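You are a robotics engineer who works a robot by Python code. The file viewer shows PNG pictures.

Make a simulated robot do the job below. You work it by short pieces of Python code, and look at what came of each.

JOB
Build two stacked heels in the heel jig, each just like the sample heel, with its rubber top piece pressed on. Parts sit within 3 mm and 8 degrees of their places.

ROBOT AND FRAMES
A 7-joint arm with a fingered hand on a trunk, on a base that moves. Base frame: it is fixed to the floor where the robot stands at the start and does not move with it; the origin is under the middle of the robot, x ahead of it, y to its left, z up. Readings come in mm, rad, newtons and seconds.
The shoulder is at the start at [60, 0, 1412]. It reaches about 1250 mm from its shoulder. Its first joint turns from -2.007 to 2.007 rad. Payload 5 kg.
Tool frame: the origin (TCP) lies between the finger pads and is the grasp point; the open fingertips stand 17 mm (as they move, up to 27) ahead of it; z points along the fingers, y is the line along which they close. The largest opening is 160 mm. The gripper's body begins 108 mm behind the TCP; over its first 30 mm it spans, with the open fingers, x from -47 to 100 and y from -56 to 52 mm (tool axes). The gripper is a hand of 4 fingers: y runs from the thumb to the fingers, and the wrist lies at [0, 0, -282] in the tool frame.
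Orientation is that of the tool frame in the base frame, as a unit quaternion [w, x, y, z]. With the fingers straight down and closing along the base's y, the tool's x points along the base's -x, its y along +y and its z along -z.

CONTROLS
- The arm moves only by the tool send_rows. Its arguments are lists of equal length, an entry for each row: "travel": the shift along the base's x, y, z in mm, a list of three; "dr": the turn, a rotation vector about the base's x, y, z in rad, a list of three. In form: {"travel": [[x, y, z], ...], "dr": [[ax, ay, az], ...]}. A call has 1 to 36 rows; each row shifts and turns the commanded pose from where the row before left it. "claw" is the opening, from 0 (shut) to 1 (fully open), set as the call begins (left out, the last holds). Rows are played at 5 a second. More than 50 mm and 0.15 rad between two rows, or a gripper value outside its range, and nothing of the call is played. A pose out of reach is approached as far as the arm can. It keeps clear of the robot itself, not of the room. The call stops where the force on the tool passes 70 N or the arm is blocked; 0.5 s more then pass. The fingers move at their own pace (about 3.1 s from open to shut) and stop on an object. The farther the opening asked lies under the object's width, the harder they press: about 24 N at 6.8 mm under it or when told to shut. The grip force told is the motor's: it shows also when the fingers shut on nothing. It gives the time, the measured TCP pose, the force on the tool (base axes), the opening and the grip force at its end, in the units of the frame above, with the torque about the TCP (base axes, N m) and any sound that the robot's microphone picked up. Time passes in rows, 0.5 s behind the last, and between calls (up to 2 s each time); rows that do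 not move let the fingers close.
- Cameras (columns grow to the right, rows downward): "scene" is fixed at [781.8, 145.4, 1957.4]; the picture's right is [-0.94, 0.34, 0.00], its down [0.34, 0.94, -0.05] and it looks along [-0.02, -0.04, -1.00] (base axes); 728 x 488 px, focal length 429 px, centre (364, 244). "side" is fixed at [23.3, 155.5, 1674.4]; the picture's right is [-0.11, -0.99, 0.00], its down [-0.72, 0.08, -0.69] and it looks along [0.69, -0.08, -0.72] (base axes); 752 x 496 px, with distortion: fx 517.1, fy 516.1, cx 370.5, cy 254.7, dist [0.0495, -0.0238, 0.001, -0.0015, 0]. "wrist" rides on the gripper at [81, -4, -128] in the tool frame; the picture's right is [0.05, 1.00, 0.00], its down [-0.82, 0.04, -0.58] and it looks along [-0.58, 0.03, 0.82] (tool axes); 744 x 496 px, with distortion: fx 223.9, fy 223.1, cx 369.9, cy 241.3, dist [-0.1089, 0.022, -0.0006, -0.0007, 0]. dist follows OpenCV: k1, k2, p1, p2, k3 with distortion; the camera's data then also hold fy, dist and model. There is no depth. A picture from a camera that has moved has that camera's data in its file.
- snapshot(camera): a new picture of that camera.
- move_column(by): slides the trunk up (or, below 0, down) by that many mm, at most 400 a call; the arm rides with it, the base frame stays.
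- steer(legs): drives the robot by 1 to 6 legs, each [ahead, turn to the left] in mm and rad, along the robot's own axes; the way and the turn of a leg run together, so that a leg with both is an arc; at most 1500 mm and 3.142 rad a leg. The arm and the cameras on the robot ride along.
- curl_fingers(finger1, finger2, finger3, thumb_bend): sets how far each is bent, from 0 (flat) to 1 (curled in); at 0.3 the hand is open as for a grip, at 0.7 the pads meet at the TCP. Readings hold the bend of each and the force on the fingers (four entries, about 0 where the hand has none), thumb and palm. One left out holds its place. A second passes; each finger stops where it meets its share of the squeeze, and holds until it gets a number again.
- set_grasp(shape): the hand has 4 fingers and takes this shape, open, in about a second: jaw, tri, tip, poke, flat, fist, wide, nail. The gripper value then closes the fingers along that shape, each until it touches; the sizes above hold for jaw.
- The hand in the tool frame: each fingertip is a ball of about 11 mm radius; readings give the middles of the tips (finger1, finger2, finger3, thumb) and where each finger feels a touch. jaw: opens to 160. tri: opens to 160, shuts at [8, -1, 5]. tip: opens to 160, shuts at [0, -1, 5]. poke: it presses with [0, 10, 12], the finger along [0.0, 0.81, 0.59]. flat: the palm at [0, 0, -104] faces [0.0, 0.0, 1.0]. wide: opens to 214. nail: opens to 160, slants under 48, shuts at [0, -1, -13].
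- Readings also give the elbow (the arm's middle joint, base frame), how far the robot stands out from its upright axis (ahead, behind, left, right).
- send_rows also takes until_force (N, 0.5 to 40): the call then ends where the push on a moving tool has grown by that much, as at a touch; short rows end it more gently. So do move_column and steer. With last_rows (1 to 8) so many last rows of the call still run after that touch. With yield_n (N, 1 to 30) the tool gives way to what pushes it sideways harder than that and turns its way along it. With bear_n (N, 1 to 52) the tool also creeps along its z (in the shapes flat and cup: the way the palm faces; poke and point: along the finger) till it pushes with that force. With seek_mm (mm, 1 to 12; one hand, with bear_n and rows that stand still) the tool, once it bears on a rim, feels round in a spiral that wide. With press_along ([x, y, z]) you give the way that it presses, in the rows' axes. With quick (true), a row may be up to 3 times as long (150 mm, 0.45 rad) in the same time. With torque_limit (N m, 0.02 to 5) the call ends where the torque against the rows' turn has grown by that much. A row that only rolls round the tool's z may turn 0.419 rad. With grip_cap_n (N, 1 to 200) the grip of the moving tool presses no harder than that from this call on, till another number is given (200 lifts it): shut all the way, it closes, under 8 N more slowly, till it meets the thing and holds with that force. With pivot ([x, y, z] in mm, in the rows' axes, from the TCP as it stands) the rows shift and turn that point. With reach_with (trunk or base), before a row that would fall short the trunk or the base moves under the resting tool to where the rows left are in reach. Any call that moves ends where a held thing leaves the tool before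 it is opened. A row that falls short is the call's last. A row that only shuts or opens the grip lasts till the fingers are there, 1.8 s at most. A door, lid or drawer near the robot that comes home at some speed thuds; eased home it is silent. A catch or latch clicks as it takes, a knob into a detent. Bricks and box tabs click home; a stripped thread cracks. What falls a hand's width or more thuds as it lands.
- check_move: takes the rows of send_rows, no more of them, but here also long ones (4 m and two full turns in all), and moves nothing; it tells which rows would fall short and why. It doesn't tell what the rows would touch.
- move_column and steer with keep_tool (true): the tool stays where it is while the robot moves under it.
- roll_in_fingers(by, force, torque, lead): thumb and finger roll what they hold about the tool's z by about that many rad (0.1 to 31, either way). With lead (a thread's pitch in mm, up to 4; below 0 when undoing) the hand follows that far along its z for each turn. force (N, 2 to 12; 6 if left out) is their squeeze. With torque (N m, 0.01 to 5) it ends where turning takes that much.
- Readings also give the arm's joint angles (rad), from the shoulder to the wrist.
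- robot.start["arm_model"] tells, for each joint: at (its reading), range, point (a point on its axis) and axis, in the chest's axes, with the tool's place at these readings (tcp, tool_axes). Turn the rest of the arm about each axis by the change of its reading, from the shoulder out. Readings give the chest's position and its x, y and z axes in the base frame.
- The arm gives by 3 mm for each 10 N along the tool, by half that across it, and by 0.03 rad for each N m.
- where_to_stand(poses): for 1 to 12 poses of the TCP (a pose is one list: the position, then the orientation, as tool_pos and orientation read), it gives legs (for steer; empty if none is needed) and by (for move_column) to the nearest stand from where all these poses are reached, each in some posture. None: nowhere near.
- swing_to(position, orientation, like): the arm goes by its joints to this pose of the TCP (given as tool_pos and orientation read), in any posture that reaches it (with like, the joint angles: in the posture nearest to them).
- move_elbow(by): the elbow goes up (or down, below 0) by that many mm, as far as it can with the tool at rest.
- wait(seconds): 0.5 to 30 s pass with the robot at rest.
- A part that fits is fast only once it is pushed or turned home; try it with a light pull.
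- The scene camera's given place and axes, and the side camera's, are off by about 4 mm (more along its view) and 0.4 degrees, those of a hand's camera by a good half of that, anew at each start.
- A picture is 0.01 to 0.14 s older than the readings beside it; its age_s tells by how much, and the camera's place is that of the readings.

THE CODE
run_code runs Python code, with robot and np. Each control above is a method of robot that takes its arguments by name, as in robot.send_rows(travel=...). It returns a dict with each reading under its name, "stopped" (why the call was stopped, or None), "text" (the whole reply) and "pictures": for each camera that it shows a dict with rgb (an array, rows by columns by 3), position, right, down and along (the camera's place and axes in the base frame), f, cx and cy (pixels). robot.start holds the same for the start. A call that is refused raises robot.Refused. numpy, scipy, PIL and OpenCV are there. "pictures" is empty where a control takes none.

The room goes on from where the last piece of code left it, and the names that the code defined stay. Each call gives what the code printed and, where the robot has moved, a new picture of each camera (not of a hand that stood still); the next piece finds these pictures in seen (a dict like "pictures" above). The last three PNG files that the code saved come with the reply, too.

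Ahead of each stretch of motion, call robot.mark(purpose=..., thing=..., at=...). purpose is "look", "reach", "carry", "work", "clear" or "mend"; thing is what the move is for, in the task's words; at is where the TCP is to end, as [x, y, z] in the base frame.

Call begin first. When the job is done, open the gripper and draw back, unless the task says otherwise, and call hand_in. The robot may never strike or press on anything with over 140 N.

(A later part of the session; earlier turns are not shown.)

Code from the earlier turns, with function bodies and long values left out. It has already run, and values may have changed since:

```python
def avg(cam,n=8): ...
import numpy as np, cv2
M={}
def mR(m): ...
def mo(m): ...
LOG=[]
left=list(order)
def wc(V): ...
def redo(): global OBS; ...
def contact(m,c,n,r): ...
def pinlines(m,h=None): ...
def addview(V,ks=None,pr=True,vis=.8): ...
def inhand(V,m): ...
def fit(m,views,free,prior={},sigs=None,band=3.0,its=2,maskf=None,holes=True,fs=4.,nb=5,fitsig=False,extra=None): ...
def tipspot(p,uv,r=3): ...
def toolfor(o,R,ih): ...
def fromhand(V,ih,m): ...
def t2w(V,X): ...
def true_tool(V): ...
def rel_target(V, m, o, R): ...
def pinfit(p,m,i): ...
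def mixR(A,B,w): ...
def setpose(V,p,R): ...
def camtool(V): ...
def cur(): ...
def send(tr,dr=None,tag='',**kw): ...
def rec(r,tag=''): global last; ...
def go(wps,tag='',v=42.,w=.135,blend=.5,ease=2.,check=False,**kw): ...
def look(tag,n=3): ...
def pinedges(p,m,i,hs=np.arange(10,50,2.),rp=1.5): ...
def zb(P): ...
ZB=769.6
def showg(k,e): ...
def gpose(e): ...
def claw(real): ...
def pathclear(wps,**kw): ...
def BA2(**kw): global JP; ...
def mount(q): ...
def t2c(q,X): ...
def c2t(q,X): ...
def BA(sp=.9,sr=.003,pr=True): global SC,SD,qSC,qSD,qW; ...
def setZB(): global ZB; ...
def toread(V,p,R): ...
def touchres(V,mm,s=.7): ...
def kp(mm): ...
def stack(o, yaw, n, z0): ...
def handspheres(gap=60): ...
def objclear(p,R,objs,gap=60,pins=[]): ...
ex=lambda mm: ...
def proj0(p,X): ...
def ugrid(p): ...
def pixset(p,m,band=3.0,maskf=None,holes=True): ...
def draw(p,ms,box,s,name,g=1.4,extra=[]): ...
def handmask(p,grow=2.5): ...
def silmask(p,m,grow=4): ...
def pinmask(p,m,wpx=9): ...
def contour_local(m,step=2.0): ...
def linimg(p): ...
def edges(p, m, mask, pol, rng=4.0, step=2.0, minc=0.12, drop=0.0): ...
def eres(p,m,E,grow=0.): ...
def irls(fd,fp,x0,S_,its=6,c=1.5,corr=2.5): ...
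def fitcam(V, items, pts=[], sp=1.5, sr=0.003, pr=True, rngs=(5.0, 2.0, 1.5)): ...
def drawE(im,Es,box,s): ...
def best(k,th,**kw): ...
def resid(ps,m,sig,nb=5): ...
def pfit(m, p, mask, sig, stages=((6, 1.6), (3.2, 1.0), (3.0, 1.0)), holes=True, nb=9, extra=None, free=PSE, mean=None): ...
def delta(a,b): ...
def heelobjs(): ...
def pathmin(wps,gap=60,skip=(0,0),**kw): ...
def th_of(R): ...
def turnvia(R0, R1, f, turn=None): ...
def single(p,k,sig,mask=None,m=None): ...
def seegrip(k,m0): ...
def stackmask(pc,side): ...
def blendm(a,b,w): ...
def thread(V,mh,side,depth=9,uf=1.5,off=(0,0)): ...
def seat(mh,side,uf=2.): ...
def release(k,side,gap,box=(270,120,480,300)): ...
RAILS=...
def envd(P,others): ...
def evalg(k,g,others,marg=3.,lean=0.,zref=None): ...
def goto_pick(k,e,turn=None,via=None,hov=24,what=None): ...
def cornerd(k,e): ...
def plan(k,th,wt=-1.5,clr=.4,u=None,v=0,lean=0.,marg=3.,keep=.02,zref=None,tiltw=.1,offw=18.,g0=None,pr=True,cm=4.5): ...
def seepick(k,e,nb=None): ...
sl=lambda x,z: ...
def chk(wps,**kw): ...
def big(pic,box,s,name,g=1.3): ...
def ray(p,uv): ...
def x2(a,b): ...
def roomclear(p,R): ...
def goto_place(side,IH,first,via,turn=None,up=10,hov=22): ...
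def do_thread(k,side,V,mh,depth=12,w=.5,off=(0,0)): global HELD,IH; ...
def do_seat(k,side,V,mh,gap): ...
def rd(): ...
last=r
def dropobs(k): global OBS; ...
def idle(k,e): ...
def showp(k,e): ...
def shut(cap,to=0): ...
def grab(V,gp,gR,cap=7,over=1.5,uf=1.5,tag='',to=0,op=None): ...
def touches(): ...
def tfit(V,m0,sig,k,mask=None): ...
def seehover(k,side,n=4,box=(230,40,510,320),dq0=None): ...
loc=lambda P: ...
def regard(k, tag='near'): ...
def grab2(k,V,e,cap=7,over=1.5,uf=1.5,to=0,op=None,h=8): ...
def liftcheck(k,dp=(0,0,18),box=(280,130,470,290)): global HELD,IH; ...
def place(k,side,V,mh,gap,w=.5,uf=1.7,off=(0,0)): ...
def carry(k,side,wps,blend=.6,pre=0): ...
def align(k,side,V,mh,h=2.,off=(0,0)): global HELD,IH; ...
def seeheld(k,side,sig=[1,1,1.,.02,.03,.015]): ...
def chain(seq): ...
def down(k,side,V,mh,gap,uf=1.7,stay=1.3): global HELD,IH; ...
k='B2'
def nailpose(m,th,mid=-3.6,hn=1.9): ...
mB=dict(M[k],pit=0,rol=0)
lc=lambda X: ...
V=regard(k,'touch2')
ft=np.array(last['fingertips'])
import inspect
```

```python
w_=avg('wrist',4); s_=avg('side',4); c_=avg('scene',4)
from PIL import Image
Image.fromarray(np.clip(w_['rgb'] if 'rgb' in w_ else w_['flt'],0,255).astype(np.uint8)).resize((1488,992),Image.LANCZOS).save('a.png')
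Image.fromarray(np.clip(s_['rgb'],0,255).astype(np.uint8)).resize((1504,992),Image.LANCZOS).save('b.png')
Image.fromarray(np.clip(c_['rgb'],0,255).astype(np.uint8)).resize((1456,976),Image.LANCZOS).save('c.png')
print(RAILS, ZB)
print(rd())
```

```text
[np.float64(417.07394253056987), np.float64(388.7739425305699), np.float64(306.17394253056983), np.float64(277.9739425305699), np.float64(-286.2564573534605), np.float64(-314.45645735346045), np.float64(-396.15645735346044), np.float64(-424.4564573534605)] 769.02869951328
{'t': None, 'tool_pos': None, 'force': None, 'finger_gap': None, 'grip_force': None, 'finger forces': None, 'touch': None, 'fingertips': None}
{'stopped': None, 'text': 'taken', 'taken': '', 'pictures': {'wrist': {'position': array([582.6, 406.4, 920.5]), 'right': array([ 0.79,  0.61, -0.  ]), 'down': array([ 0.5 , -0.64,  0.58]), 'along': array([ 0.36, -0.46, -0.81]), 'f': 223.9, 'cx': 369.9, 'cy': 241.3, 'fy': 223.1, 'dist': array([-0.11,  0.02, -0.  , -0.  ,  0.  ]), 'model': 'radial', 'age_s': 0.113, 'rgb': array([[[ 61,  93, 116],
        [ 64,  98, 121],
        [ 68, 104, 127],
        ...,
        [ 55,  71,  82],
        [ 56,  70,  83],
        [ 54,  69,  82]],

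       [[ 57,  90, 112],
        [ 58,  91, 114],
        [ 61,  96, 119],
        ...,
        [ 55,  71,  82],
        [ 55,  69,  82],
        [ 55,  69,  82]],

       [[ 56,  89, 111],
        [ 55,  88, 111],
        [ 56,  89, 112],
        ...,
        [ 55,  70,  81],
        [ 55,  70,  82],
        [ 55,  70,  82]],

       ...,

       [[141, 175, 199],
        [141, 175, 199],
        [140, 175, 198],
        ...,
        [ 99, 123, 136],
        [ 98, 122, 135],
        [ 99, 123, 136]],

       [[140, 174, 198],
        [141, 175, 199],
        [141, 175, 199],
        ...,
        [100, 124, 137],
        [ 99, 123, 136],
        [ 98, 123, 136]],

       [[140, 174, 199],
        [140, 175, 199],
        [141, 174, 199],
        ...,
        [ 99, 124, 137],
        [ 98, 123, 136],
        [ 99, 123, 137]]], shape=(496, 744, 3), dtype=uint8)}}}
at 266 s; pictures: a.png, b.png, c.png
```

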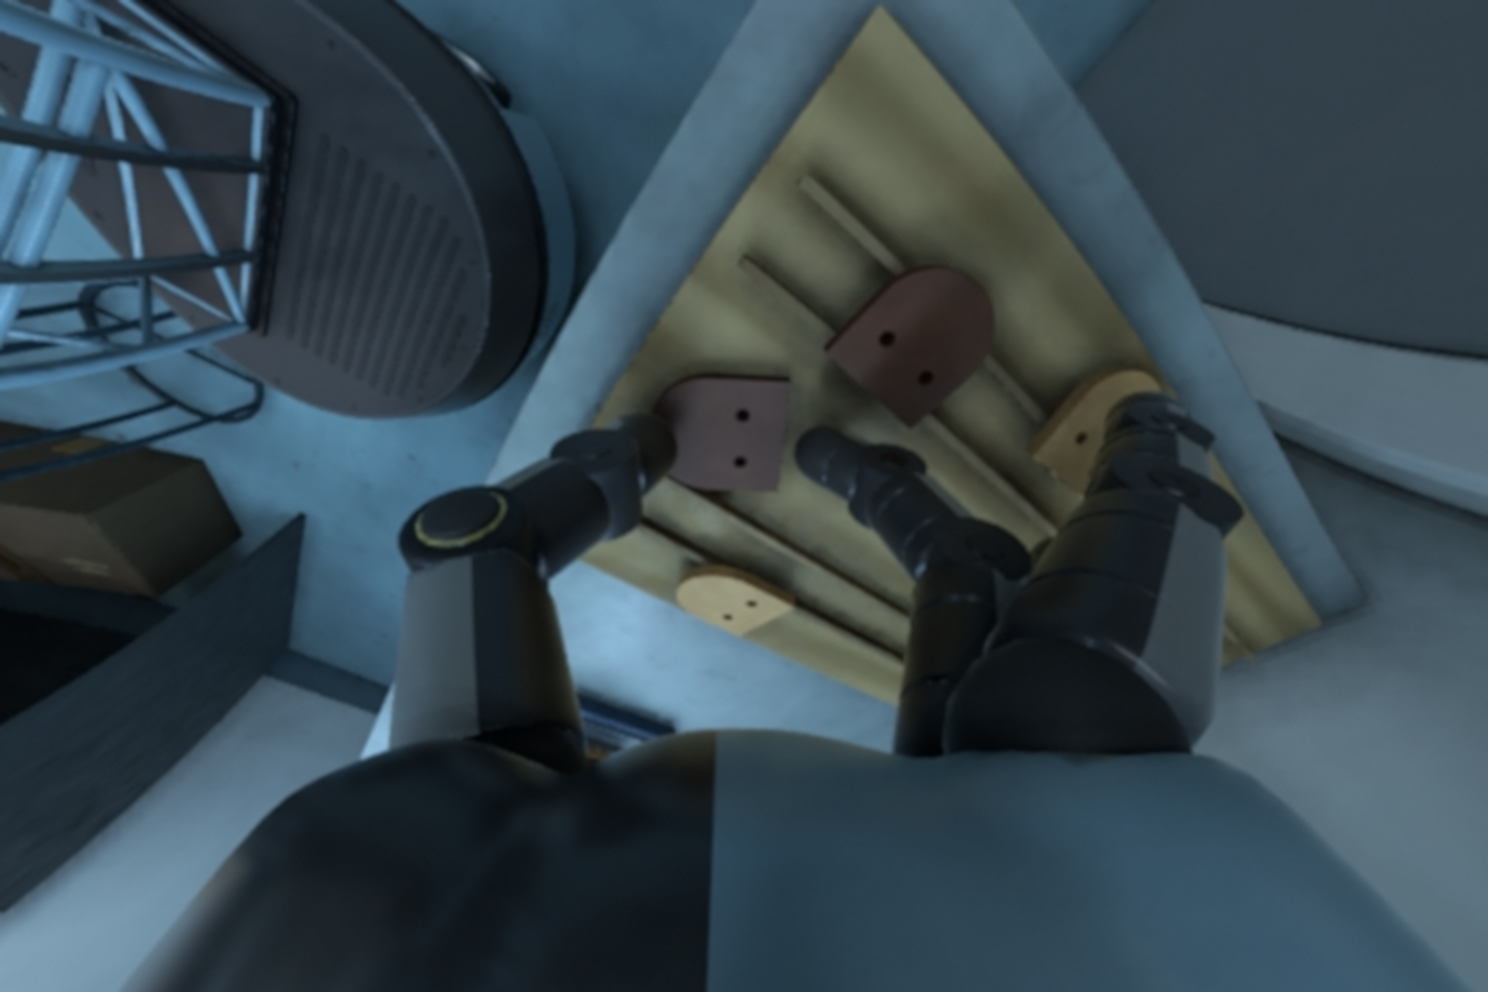

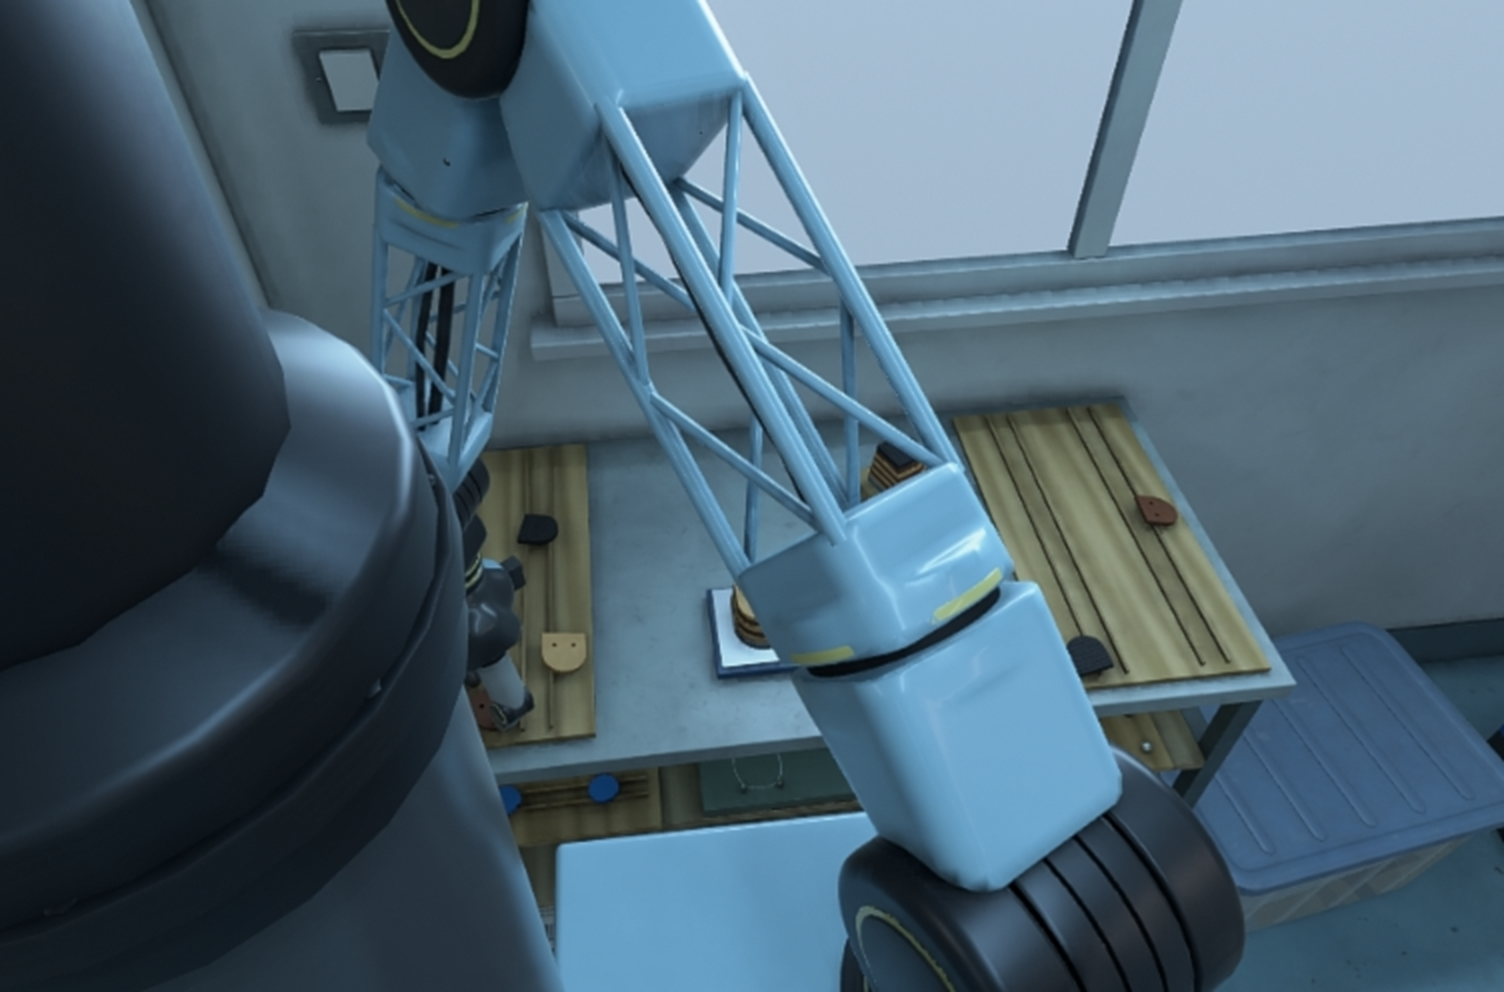

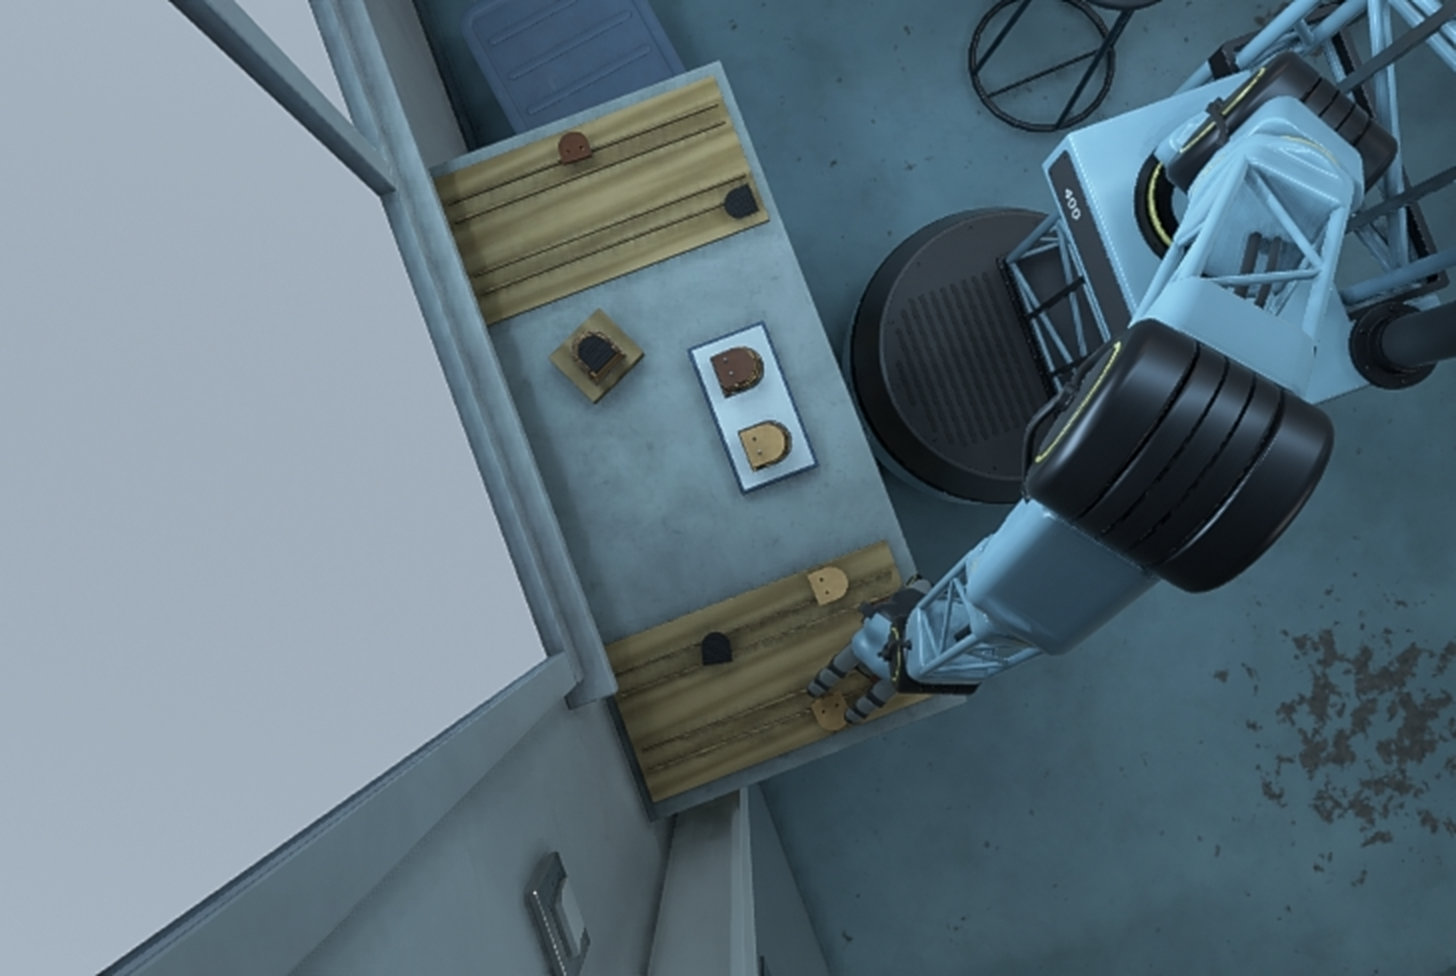

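```python
print(LOG[-1])
for L_ in LOG:
    dct=L_[-1] if isinstance(L_,(tuple,list)) else L_
    tag=L_[0] if isinstance(L_,(tuple,list)) else dct.get('tag')
    t_=dct.get('touch'); f_=dct.get('fingertips')
    if t_ is None or f_ is None: continue
    s=''
    try:
        for i in (1,3):
            if t_[i] is not None and np.ndim(t_[i])==1:
                dd=np.array(t_[i],float)-np.array(f_[i],float)
                s+=f' [{i}] d={np.round(dd,1).tolist()} r={np.linalg.norm(dd):.1f} c={np.round(f_[i],1).tolist()}'
    except Exception as ex_: s=str(t_)
    if s: print(tag,dct.get('finger_gap'),dct.get('finger forces'),s)
```

```text
, 1.0] r=8.2 c=[0.5, 36.9, 5.9] [3] d=[0.9, 10.8, 1.9] r=11.0 c=[0.0, -39.5, 4.6]
seat 54.2 [0.1, 5.6, 0.0, 0.0, 5.1, 0.0]  [1] d=[-1.3, -8.5, 0.7] r=8.6 c=[0.5, 36.9, 5.9] [3] d=[1.1, 9.8, 2.4] r=10.1 c=[0.0, -39.5, 4.6]
open 70.1 [0.0, 2.1, 0.0, 0.0, 0.0, 0.0]  [1] d=[-1.1, 1.9, 13.1] r=13.3 c=[-0.3, 46.7, 6.1]
down B4 58.6 [0.0, 1.6, 0.0, 0.0, 0.0, 0.1]  [1] d=[-5.9, -1.3, 12.6] r=14.0 c=[0.7, 40.7, 5.6]
sidestep 57.5 [0.0, 0.6, 0.0, 0.1, 0.0, 0.0]  [1] d=[-6.6, -1.6, 12.2] r=14.0 c=[0.2, 41.1, 6.4]
down 57.5 [0.0, 2.0, 0.0, 0.0, 0.0, 0.1]  [1] d=[-7.3, -0.3, 7.7] r=10.6 c=[-0.1, 38.5, 6.8]
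close 51.8 [0.0, 8.7, 0.1, 0.0, 6.6, 0.1]  [1] d=[-0.9, -5.1, 2.6] r=5.8 c=[0.1, 35.8, 5.4] [3] d=[-0.5, 10.4, 0.5] r=10.4 c=[-0.4, -38.2, 3.8]
carry B4 51.5 [0.1, 6.8, 0.1, 0.0, 6.8, 0.0]  [1] d=[1.0, -7.5, 0.5] r=7.6 c=[0.1, 35.8, 5.4] [3] d=[-0.1, 10.0, 1.3] r=10.1 c=[-0.4, -38.2, 3.8]
thread 51.5 [0.1, 6.9, 0.1, 0.0, 6.8, 0.1]  [1] d=[0.7, -7.9, 0.7] r=8.0 c=[0.1, 35.8, 5.4] [3] d=[-0.4, 10.2, 1.6] r=10.3 c=[-0.4, -38.2, 3.8]
seat 51.2 [0.0, 7.0, 0.1, 0.0, 7.0, 0.0]  [1] d=[0.5, -8.2, 1.0] r=8.3 c=[0.1, 35.8, 5.4] [3] d=[-0.8, 9.5, 1.6] r=9.7 c=[-0.4, -38.2, 3.8]
down T1 61.9 [0.0, 0.1, 0.0, 0.1, 1.2, 0.0]  [3] d=[8.9, -4.8, 13.7] r=17.0 c=[-0.3, -44.4, 3.7]
close 53.7 [0.0, 6.4, 0.1, 0.0, 7.5, 0.0]  [1] d=[0.1, -9.1, -0.5] r=9.1 c=[-0.4, 37.5, 6.0] [3] d=[2.3, 7.1, 4.3] r=8.6 c=[-0.5, -39.9, 4.2]
carry T1 53.6 [0.0, 6.5, 0.0, 0.0, 6.3, 0.0]  [1] d=[0.2, -10.4, 0.0] r=10.4 c=[-0.4, 37.5, 6.0] [3] d=[2.1, 10.6, 1.6] r=10.9 c=[-0.5, -39.9, 4.2]
thread 53.6 [0.1, 6.5, 0.0, 0.1, 6.3, 0.1]  [1] d=[-0.5, -10.0, -0.7] r=10.0 c=[-0.4, 37.5, 6.0] [3] d=[0.9, 10.2, 1.1] r=10.3 c=[-0.5, -39.9, 4.2]
seat 52.9 [0.0, 7.1, 0.0, 0.0, 6.1, 0.1]  [1] d=[0.6, -7.9, 1.1] r=8.0 c=[-0.4, 37.5, 6.0] [3] d=[0.9, 10.0, 2.1] r=10.3 c=[-0.5, -39.9, 4.2]
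down T2 67.7 [0.0, 0.9, 0.0, 0.1, 0.3, 0.0]  [1] d=[-5.8, 0.8, 12.5] r=13.8 c=[-0.7, 44.0, 5.7]
close 61.0 [0.1, 2.1, 0.1, 0.0, 1.9, 0.0]  [1] d=[-3.6, -5.9, 6.5] r=9.5 c=[0.9, 41.0, 5.6] [3] d=[-1.6, 6.1, 6.4] r=9.0 c=[0.0, -43.2, 4.2]
close 58.8 [0.4, 6.3, 0.0, 0.0, 6.4, 0.0]  [1] d=[0.8, -7.8, 1.0] r=7.9 c=[0.1, 40.4, 6.7] [3] d=[-0.1, 10.3, 4.5] r=11.2 c=[0.1, -42.7, 3.8]
lift T2 59.1 [0.0, 6.2, 0.0, 0.1, 5.9, 0.0]  [1] d=[-0.2, -8.1, 1.2] r=8.2 c=[0.1, 40.4, 6.7] [3] d=[0.5, 10.2, 4.4] r=11.1 c=[0.1, -42.7, 3.8]
carry T2 58.8 [0.1, 5.9, 0.0, 0.1, 5.5, 0.1]  [1] d=[0.3, -8.8, 0.7] r=8.8 c=[0.1, 40.4, 6.7] [3] d=[0.6, 10.3, 5.0] r=11.5 c=[0.1, -42.7, 3.8]
thread 58.8 [0.1, 5.8, 0.1, 0.0, 5.5, 0.0]  [1] d=[0.1, -9.2, 1.8] r=9.4 c=[0.1, 40.4, 6.7] [3] d=[-0.3, 10.8, 4.0] r=11.5 c=[0.1, -42.7, 3.8]
seat 58.4 [0.0, 6.2, 0.0, 0.0, 6.3, 0.0]  [1] d=[-0.4, -7.9, 1.6] r=8.1 c=[0.1, 40.4, 6.7] [3] d=[0.3, 11.3, 4.2] r=12.1 c=[0.1, -42.7, 3.8]
down B6 59.3 [0.0, 0.1, 0.0, 0.0, 0.8, 0.0]  [3] d=[5.8, -6.6, 14.1] r=16.6 c=[-0.4, -42.2, 3.8]
close 51.6 [3.5, 5.4, 0.0, 0.0, 5.6, 0.0]  [1] d=[0.4, -8.2, 2.1] r=8.5 c=[0.3, 34.8, 5.6] [3] d=[-0.3, 10.2, 2.5] r=10.5 c=[-0.1, -37.9, 4.2]
carry B6 51.3 [0.0, 5.0, 0.0, 0.0, 5.3, 0.0]  [1] d=[0.1, -7.9, 3.0] r=8.5 c=[0.3, 34.8, 5.6] [3] d=[-0.2, 9.7, 3.5] r=10.3 c=[-0.1, -37.9, 4.2]
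thread 51.2 [0.0, 5.2, 0.0, 0.0, 5.3, 0.1]  [1] d=[0.5, -6.7, 3.4] r=7.5 c=[0.3, 34.8, 5.6] [3] d=[0.3, 9.3, 3.1] r=9.8 c=[-0.1, -37.9, 4.2]
seat 50.9 [0.1, 5.7, 0.0, 0.1, 5.5, 0.0]  [1] d=[0.6, -6.2, 3.8] r=7.3 c=[0.3, 34.8, 5.6] [3] d=[0.2, 9.4, 3.3] r=10.0 c=[-0.1, -37.9, 4.2]
down T5 70.0 [0.0, 2.3, 0.0, 0.0, 0.1, 0.0]  [1] d=[-2.8, 1.2, 11.2] r=11.6 c=[0.3, 44.6, 7.0]
close 63.4 [0.1, 7.0, 0.0, 0.0, 5.9, 0.0]  [1] d=[-2.0, -6.7, 5.8] r=9.1 c=[0.6, 42.8, 5.2] [3] d=[0.0, 8.1, 4.3] r=9.2 c=[0.0, -44.2, 4.8]
lift T5 63.3 [0.1, 4.8, 0.0, 0.0, 4.8, 0.1]  [1] d=[-2.5, -8.3, 2.6] r=9.0 c=[0.6, 42.8, 5.2] [3] d=[-0.1, 10.6, 2.4] r=10.9 c=[0.0, -44.2, 4.8]
carry T5 62.9 [0.0, 4.8, 0.0, 0.0, 4.5, 0.1]  [1] d=[-1.6, -10.3, 3.0] r=10.8 c=[0.6, 42.8, 5.2] [3] d=[0.0, 9.9, 3.5] r=10.5 c=[0.0, -44.2, 4.8]
thread 62.9 [0.0, 4.7, 0.2, 0.0, 4.6, 0.1]  [1] d=[-0.2, -7.4, 1.7] r=7.6 c=[-0.2, 40.9, 6.4] [3] d=[-0.4, 10.6, 3.1] r=11.1 c=[0.0, -44.2, 4.8]
seat 62.9 [0.1, 5.0, 0.0, 0.0, 5.2, 0.0]  [1] d=[-0.7, -8.2, 2.7] r=8.7 c=[-0.2, 41.8, 6.2] [3] d=[0.0, 10.4, 1.7] r=10.5 c=[0.0, -44.2, 4.8]
down B7 60.6 [0.0, 0.2, 0.0, 0.1, 0.6, 0.0]  [3] d=[-1.4, -4.1, 14.2] r=14.8 c=[-0.1, -43.6, 4.0]
close 53.5 [0.0, 1.5, 0.1, 0.1, 2.1, 0.1]  [1] d=[-0.4, -7.8, 1.4] r=7.9 c=[0.3, 37.1, 6.8] [3] d=[-0.4, 4.5, 7.5] r=8.8 c=[-0.4, -39.6, 3.4]
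carry B7 51.3 [0.1, 6.5, 0.1, 0.1, 6.5, 0.1]  [1] d=[1.8, -9.4, 0.1] r=9.6 c=[-0.2, 36.2, 5.8] [3] d=[0.0, 9.8, 2.2] r=10.0 c=[0.2, -39.1, 3.5]
seat 51.1 [0.0, 7.4, 0.0, 0.1, 6.4, 0.1]  [1] d=[0.8, -8.5, 0.6] r=8.6 c=[-0.2, 36.2, 5.8] [3] d=[-0.3, 9.9, 1.4] r=10.0 c=[0.2, -39.1, 3.5]
down B8 55.5 [0.0, 0.4, 0.1, 0.0, 0.9, 0.0]  [1] d=[3.5, -1.4, 11.7] r=12.3 c=[-0.4, 38.5, 5.9] [3] d=[3.5, -5.0, 14.7] r=15.9 c=[-0.4, -39.3, 4.4]
close 48.5 [0.0, 1.2, 0.0, 0.0, 1.4, 0.1]  [1] d=[0.5, -8.4, 1.5] r=8.5 c=[0.5, 34.8, 6.2] [3] d=[-1.8, 10.6, 3.7] r=11.4 c=[0.7, -36.2, 4.0]
carry B8 46.3 [0.0, 5.2, 0.1, 0.0, 4.8, 0.0]  [1] d=[1.0, -8.7, 3.9] r=9.6 c=[0.1, 33.3, 5.5] [3] d=[-0.4, 10.0, 4.8] r=11.1 c=[0.7, -36.2, 4.0]
seat 45.9 [0.1, 5.2, 0.1, 0.0, 5.4, 0.0]  [1] d=[0.3, -8.0, 3.2] r=8.6 c=[0.1, 33.3, 5.5] [3] d=[-1.3, 10.0, 4.8] r=11.2 c=[0.7, -36.2, 4.0]
down T3 52.8 [0.0, 0.1, 0.0, 0.0, 1.3, 0.0]  [3] d=[1.3, -3.4, 12.8] r=13.3 c=[-0.2, -38.8, 4.4]
close 43.9 [0.0, 5.7, 0.0, 0.0, 7.5, 0.1]  [1] d=[1.1, -8.6, 1.7] r=8.8 c=[-0.3, 31.2, 5.1] [3] d=[1.4, 7.5, 5.5] r=9.4 c=[-0.3, -36.2, 4.1]
carry T3 44.3 [0.1, 6.0, 0.0, 0.1, 5.6, 0.1]  [1] d=[1.0, -8.4, 2.1] r=8.7 c=[-0.3, 31.2, 5.1] [3] d=[0.9, 8.8, 4.0] r=9.7 c=[-0.3, -34.4, 4.3]
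seat 44.3 [0.1, 6.2, 0.0, 0.0, 5.4, 0.1]  [1] d=[1.7, -8.1, 1.8] r=8.5 c=[-0.3, 31.2, 5.1] [3] d=[2.3, 8.3, 3.8] r=9.4 c=[-0.3, -34.4, 4.3]
align 44.3 [0.0, 5.9, 0.0, 0.0, 5.0, 0.0]  [1] d=[1.5, -7.8, 2.5] r=8.3 c=[-0.3, 31.2, 5.1] [3] d=[1.7, 9.0, 3.3] r=9.7 c=[-0.3, -34.4, 4.3]
align 44.4 [0.0, 5.5, 0.1, 0.0, 5.1, 0.0]  [1] d=[1.3, -8.7, 2.5] r=9.1 c=[-0.3, 31.2, 5.1] [3] d=[1.8, 8.7, 3.3] r=9.5 c=[-0.3, -34.4, 4.3]
thread 44.4 [0.0, 5.5, 0.0, 0.0, 5.2, 0.0]  [1] d=[1.3, -8.0, 1.3] r=8.2 c=[-0.3, 31.2, 5.1] [3] d=[1.4, 8.6, 3.1] r=9.2 c=[-0.3, -34.4, 4.3]
seat 40.6 [0.1, 3.8, 0.0, 0.0, 4.7, 0.1]  [1] d=[0.2, -8.1, 1.9] r=8.3 c=[0.4, 30.4, 6.4] [3] d=[-1.0, 6.7, 8.1] r=10.6 c=[0.3, -33.1, 3.9]
down B3 58.1 [0.1, 0.9, 0.0, 0.0, 0.0, 0.1]  [1] d=[-4.8, -0.2, 14.1] r=14.9 c=[-0.2, 38.5, 5.5]
close 46.4 [0.0, 6.1, 0.0, 0.0, 5.9, 0.1]  [1] d=[-0.4, -7.6, 0.6] r=7.6 c=[0.1, 32.6, 6.4] [3] d=[0.6, 8.6, 1.8] r=8.8 c=[-0.3, -35.9, 4.2]
carry B3 45.9 [0.0, 6.4, 0.0, 0.0, 6.2, 0.0]  [1] d=[0.1, -7.4, -0.7] r=7.4 c=[0.1, 32.6, 6.4] [3] d=[0.0, 10.2, 3.1] r=10.7 c=[-0.3, -35.9, 4.2]
align 45.9 [0.0, 6.4, 0.0, 0.1, 6.2, 0.0]  [1] d=[0.0, -7.6, -0.7] r=7.6 c=[0.1, 32.6, 6.4] [3] d=[-0.1, 9.9, 3.1] r=10.4 c=[-0.3, -35.9, 4.2]
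seat 40.6 [0.1, 6.5, 0.1, 0.0, 1.0, 0.1]  [1] d=[-1.4, -2.2, 9.2] r=9.6 c=[0.1, 26.9, 3.6] [3] d=[-0.9, 3.2, 8.4] r=9.0 c=[0.5, -29.0, 2.2]
down 55.3 [0.0, 0.8, 0.0, 0.1, 0.1, 0.0]  [1] d=[-1.0, -1.1, 12.1] r=12.2 c=[0.2, 37.8, 5.5]
close 46.6 [0.0, 2.2, 0.0, 0.1, 1.7, 0.0]  [1] d=[-1.8, -8.0, 4.9] r=9.6 c=[0.4, 34.5, 5.8] [3] d=[-4.1, 8.6, 5.1] r=10.8 c=[0.4, -35.3, 4.3]
carry T7 44.0 [0.0, 5.7, 0.0, 0.0, 5.2, 0.0]  [1] d=[-0.8, -7.6, 3.3] r=8.3 c=[-0.5, 32.0, 5.9] [3] d=[-0.4, 10.1, 5.3] r=11.4 c=[-1.0, -35.3, 4.1]
align 44.0 [0.1, 5.7, 0.0, 0.0, 5.2, 0.0]  [1] d=[-1.1, -7.4, 2.3] r=7.8 c=[-0.5, 32.0, 5.9] [3] d=[-0.3, 10.4, 5.0] r=11.5 c=[-1.0, -35.3, 4.1]
seat 44.0 [0.0, 5.8, 0.0, 0.1, 5.2, 0.0]  [1] d=[-0.5, -7.8, 2.0] r=8.1 c=[-0.5, 32.0, 5.9] [3] d=[-0.1, 9.8, 5.4] r=11.2 c=[-1.0, -35.3, 4.1]
down B2 35.4 [0.1, 0.0, 0.0, 0.0, 1.0, 0.0]  [3] d=[-0.7, -0.7, 12.0] r=12.0 c=[0.5, -30.1, 4.1]
down B2 40.5 [0.0, 0.0, 0.0, 0.0, 1.3, 0.0]  [3] d=[0.5, 0.2, 12.5] r=12.5 c=[-0.1, -34.2, 3.5]
at 266 s; pictures: none, as the robot has not moved
```

```python
p0,R0=cur()
robot.mark(purpose="reach",thing="leather lift (brown, sixth layer of the left heel)",at=[float(x) for x in p0])
r=shut(5)
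print(last.get('force'),last.get('fingertips'),last.get('touch'))
w_=avg('wrist',4); big(w_,(280,140,480,290),6,'a.png',1.5)
```

```text
[close] t=266.8 stop=None pos=[633.2, 342.1, 792.5] dev=[ 0.4  0.2  0.6  2.2 -1.4 -0.2] F=[0.3, 0.8, 2.5] gap=24.5 grip=5.0 f2=[ 0.1 21.1  7.2] th=[ -0.4 -29.6   4. ] ff=[0.0, 2.5, 0.0, 0.1, 2.1, 0.0] q=[-0.48  0.82  0.22  2.08 -0.59  0.3   0.6 ] {'mean force': [0.13, 0.13, 1.88], 'touch': [None, [-0.7, 19.3, 18.7], None, [-1.0, -30.8, 17.5]]}
   idle [[29.0, 125.0, -15.0], [-30.0, 126.0, -14.0]]
   touch angles [56, 53]
[0.3, 0.8, 2.5] [[29.4, 124.9, -15.4], [0.1, 21.1, 7.2], [-29.9, 125.8, -14.5], [-0.4, -29.6, 4.0]] [None, [-0.7, 19.3, 18.7], None, [-1.0, -30.8, 17.5]]
at 267 s; pictures: scene, wrist, side, a.png
```

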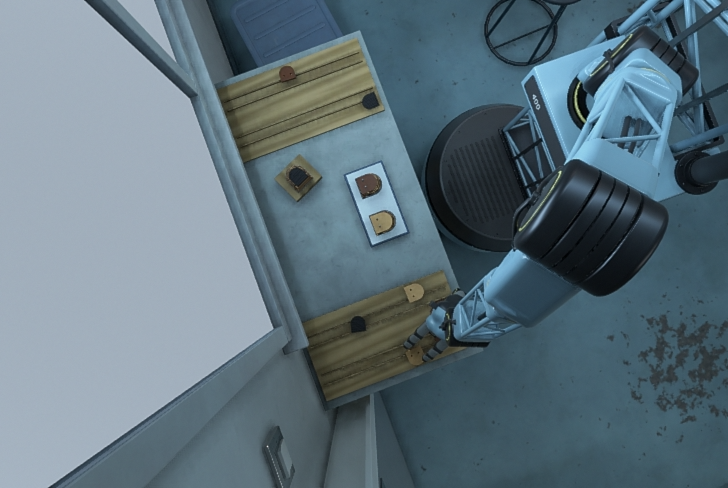

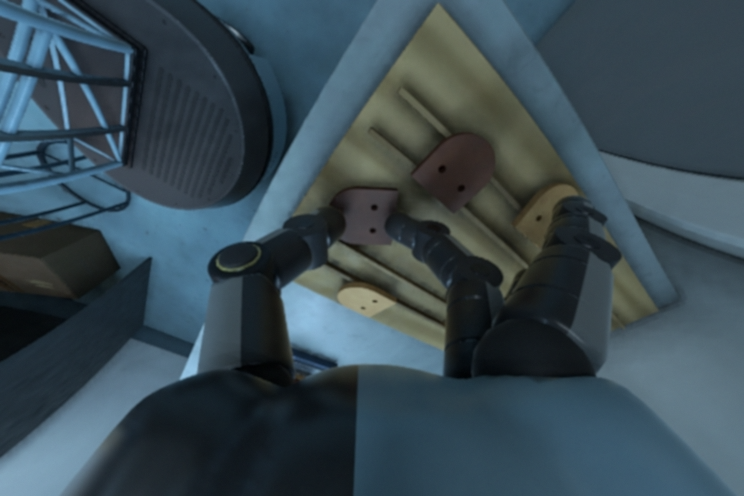

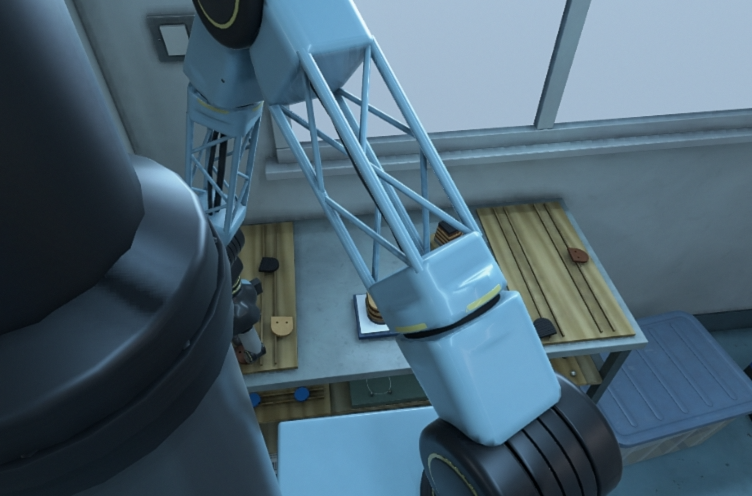

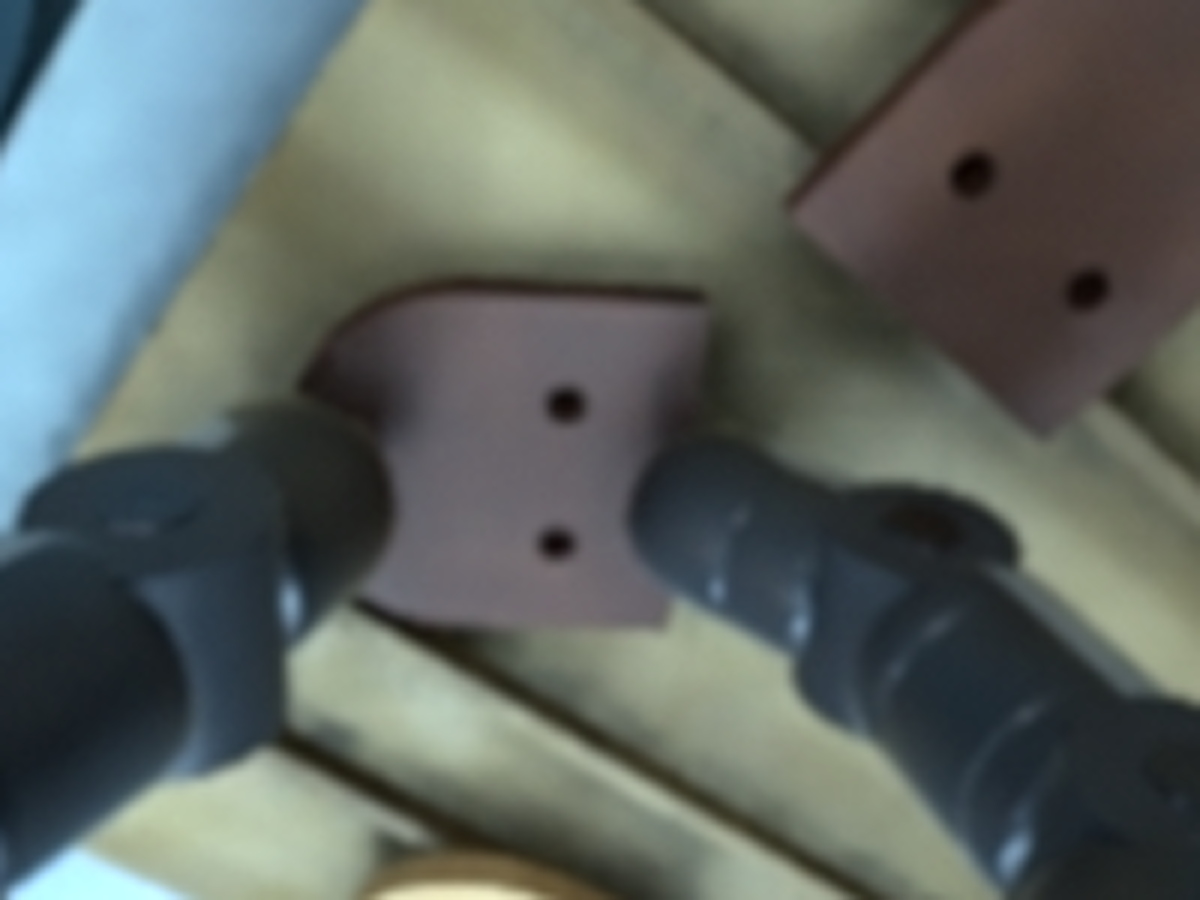

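```python
r=shut(5)
print(last.get('force'),last.get('fingertips'),last.get('touch'))
V,HELD,IH=seegrip('B2',dict(M['B2'],x=M['B2']['x']+0.5,y=M['B2']['y']+1.0))
print(HELD, IH)
```

```text
[close] t=267.5 stop=None pos=[632.9, 341.9, 792.4] dev=[ 0.  -0.1  0.3  1.5 -1.  -0.2] F=[-0.3, -0.1, 2.7] gap=25.0 grip=4.6 f2=[ 0.1 21.1  7.2] th=[ -0.4 -29.6   4. ] ff=[0.1, 6.3, 0.0, 0.1, 6.1, 0.0] q=[-0.48  0.82  0.22  2.08 -0.59  0.3   0.59] {'mean force': [-0.21, 0.06, 2.96], 'touch': [None, [-2.4, 19.7, 18.7], None, [-4.5, -31.0, 18.1]]}
   idle [[30.0, 110.0, -3.0], [-30.0, 110.0, -3.0]]
   touch angles [56, 54]
[-0.3, -0.1, 2.7] [[30.1, 110.5, -3.2], [0.1, 21.1, 7.2], [-29.8, 110.4, -2.8], [-0.4, -29.6, 4.0]] [None, [-2.4, 19.7, 18.7], None, [-4.5, -31.0, 18.1]]
B2 d=[ 1.1  0.1 -0.5] [ 0.4 -0.7 -0.1] rms=2.1 sd=[0.23 0.27 0.68 0.25 0.58 0.58]
   in hand [-1.75  3.3  17.18] touch in part [array([-16.4,   0.8,  -1.1]), array([34.3,  2.4, -1.7])]
{'x': np.float64(640.5958022656024), 'y': np.float64(343.0436292708332), 'z': np.float64(774.5892151005477), 'yaw': np.float64(-2.521096478344572), 'pit': np.float64(-0.024202888757843277), 'rol': np.float64(0.010347382001175878), 'W': 46.949999999999996, 'L': 50.67, 'a': 15.8, 't': 5.9, 'e': 1, 'rms': 2.104067834175513, 'sigs': [0.4, 0.5], 'rh': 2.6, 'sd': array([0.23, 0.27, 0.68, 0.  , 0.01, 0.01])} (array([-1.75,  3.3 , 17.18]), array([[-0.01, -1.  ,  0.01],
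       [-1.  ,  0.01,  0.02],
       [-0.02, -0.01, -1.  ]]))
at 268 s; pictures: scene, wrist, side, a.png
```

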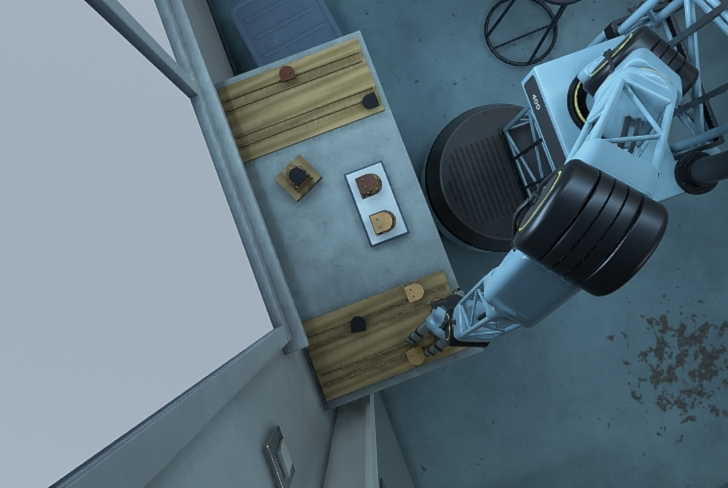

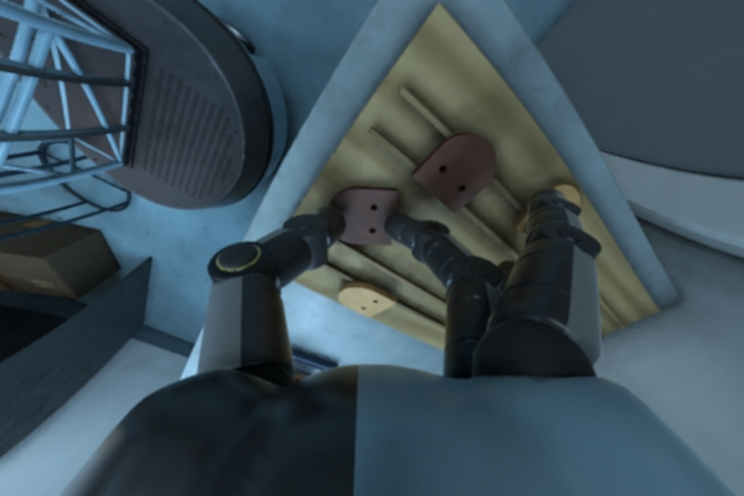

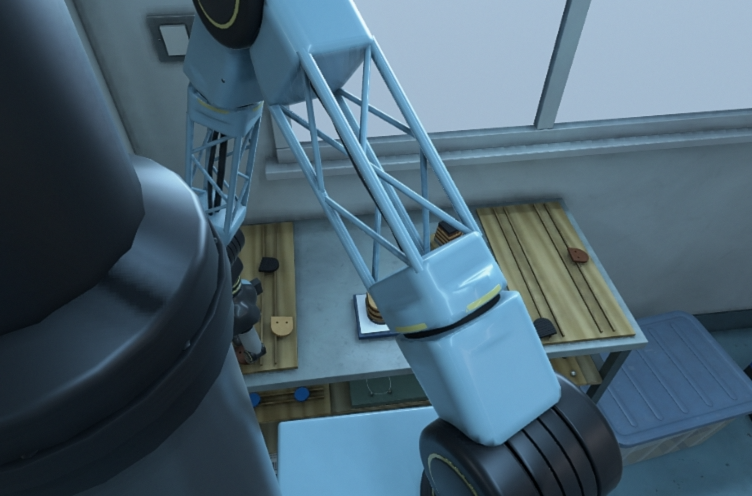

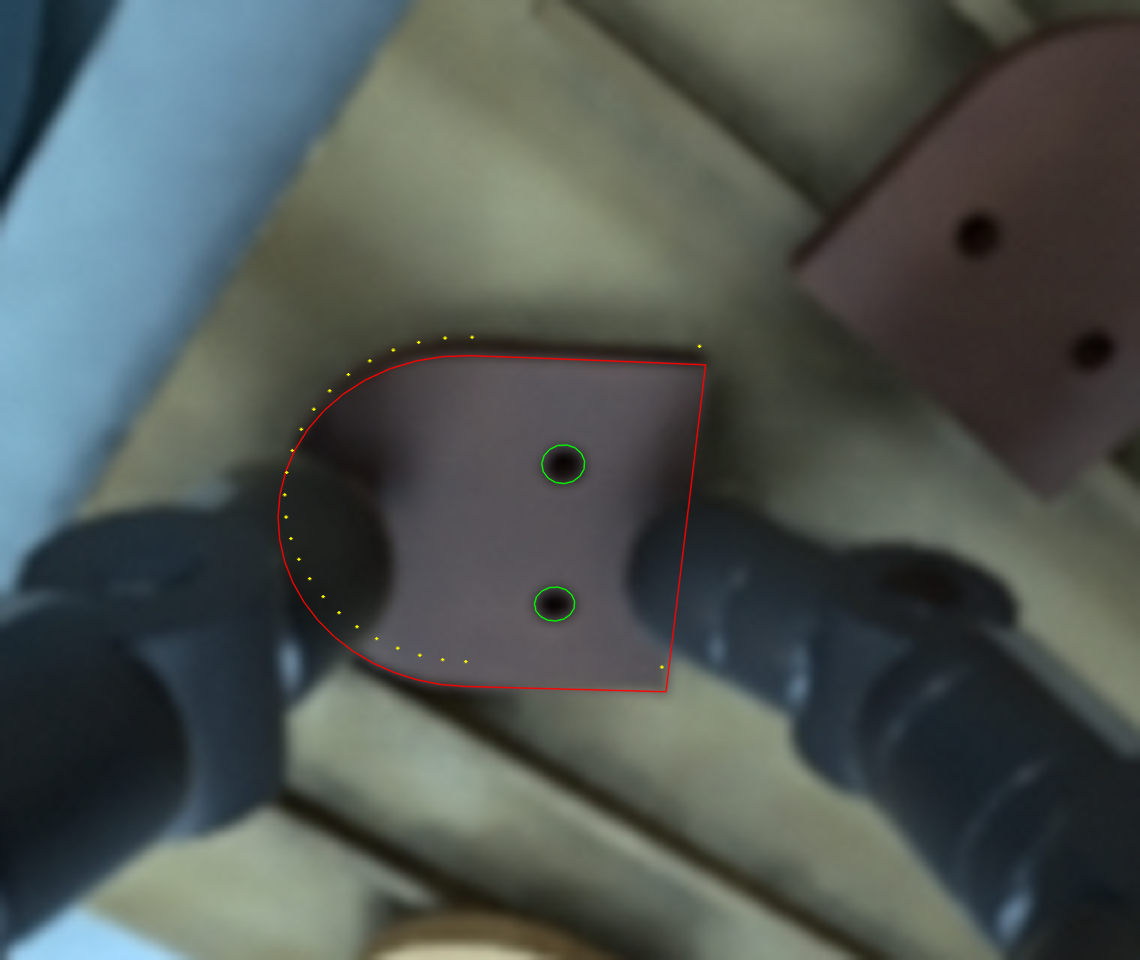

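```python
p0,R0=cur()
robot.mark(purpose="carry",thing="leather lift (brown, sixth layer of the left heel)",at=[float(x) for x in (p0+np.array([0,0,14]))])
out=liftcheck('B2',dp=(0,0,14))
print(last.get('force'),last.get('fingertips'),last.get('touch'))
print(IH)
```

```text
[lift B2] t=268.4 stop=None pos=[634.4, 341.1, 805.6] dev=[ 1.6 -0.9 -0.8  1.6 -0.5 -0. ] F=[-0.4, 0.4, -0.7] gap=25.0 grip=5.0 f2=[ 0.1 21.1  7.2] th=[ -0.4 -29.6   4. ] ff=[0.0, 5.6, 0.0, 0.1, 5.4, 0.0] q=[-0.47  0.8   0.24  2.08 -0.58  0.32  0.58] {'touch': [None, [-1.8, 18.8, 18.2], None, [-4.1, -32.3, 19.2]]}
   touch n 1 [[-1.8, 18.8, 18.2], [-4.1, -32.3, 19.2]] h [-0.4 -1.9]
d=[ 0.2 -0.1 -0.5] [0.3 0.8 1.2] rms=2.6 sd=[0.14 0.16 0.38 0.25 0.54 0.37]
  in hand [-1.91  3.39 17.65]
[-0.4, 0.4, -0.7] [[29.8, 100.2, 1.8], [0.1, 21.1, 7.2], [-30.8, 101.9, 0.7], [-0.4, -29.6, 4.0]] [None, [-1.8, 18.8, 18.2], None, [-4.1, -32.3, 19.2]]
(array([-1.91,  3.39, 17.65]), array([[-0.01, -1.  ,  0.03],
       [-1.  ,  0.01,  0.01],
       [-0.01, -0.03, -1.  ]]))
at 268 s; pictures: scene, wrist, side, a.png
```

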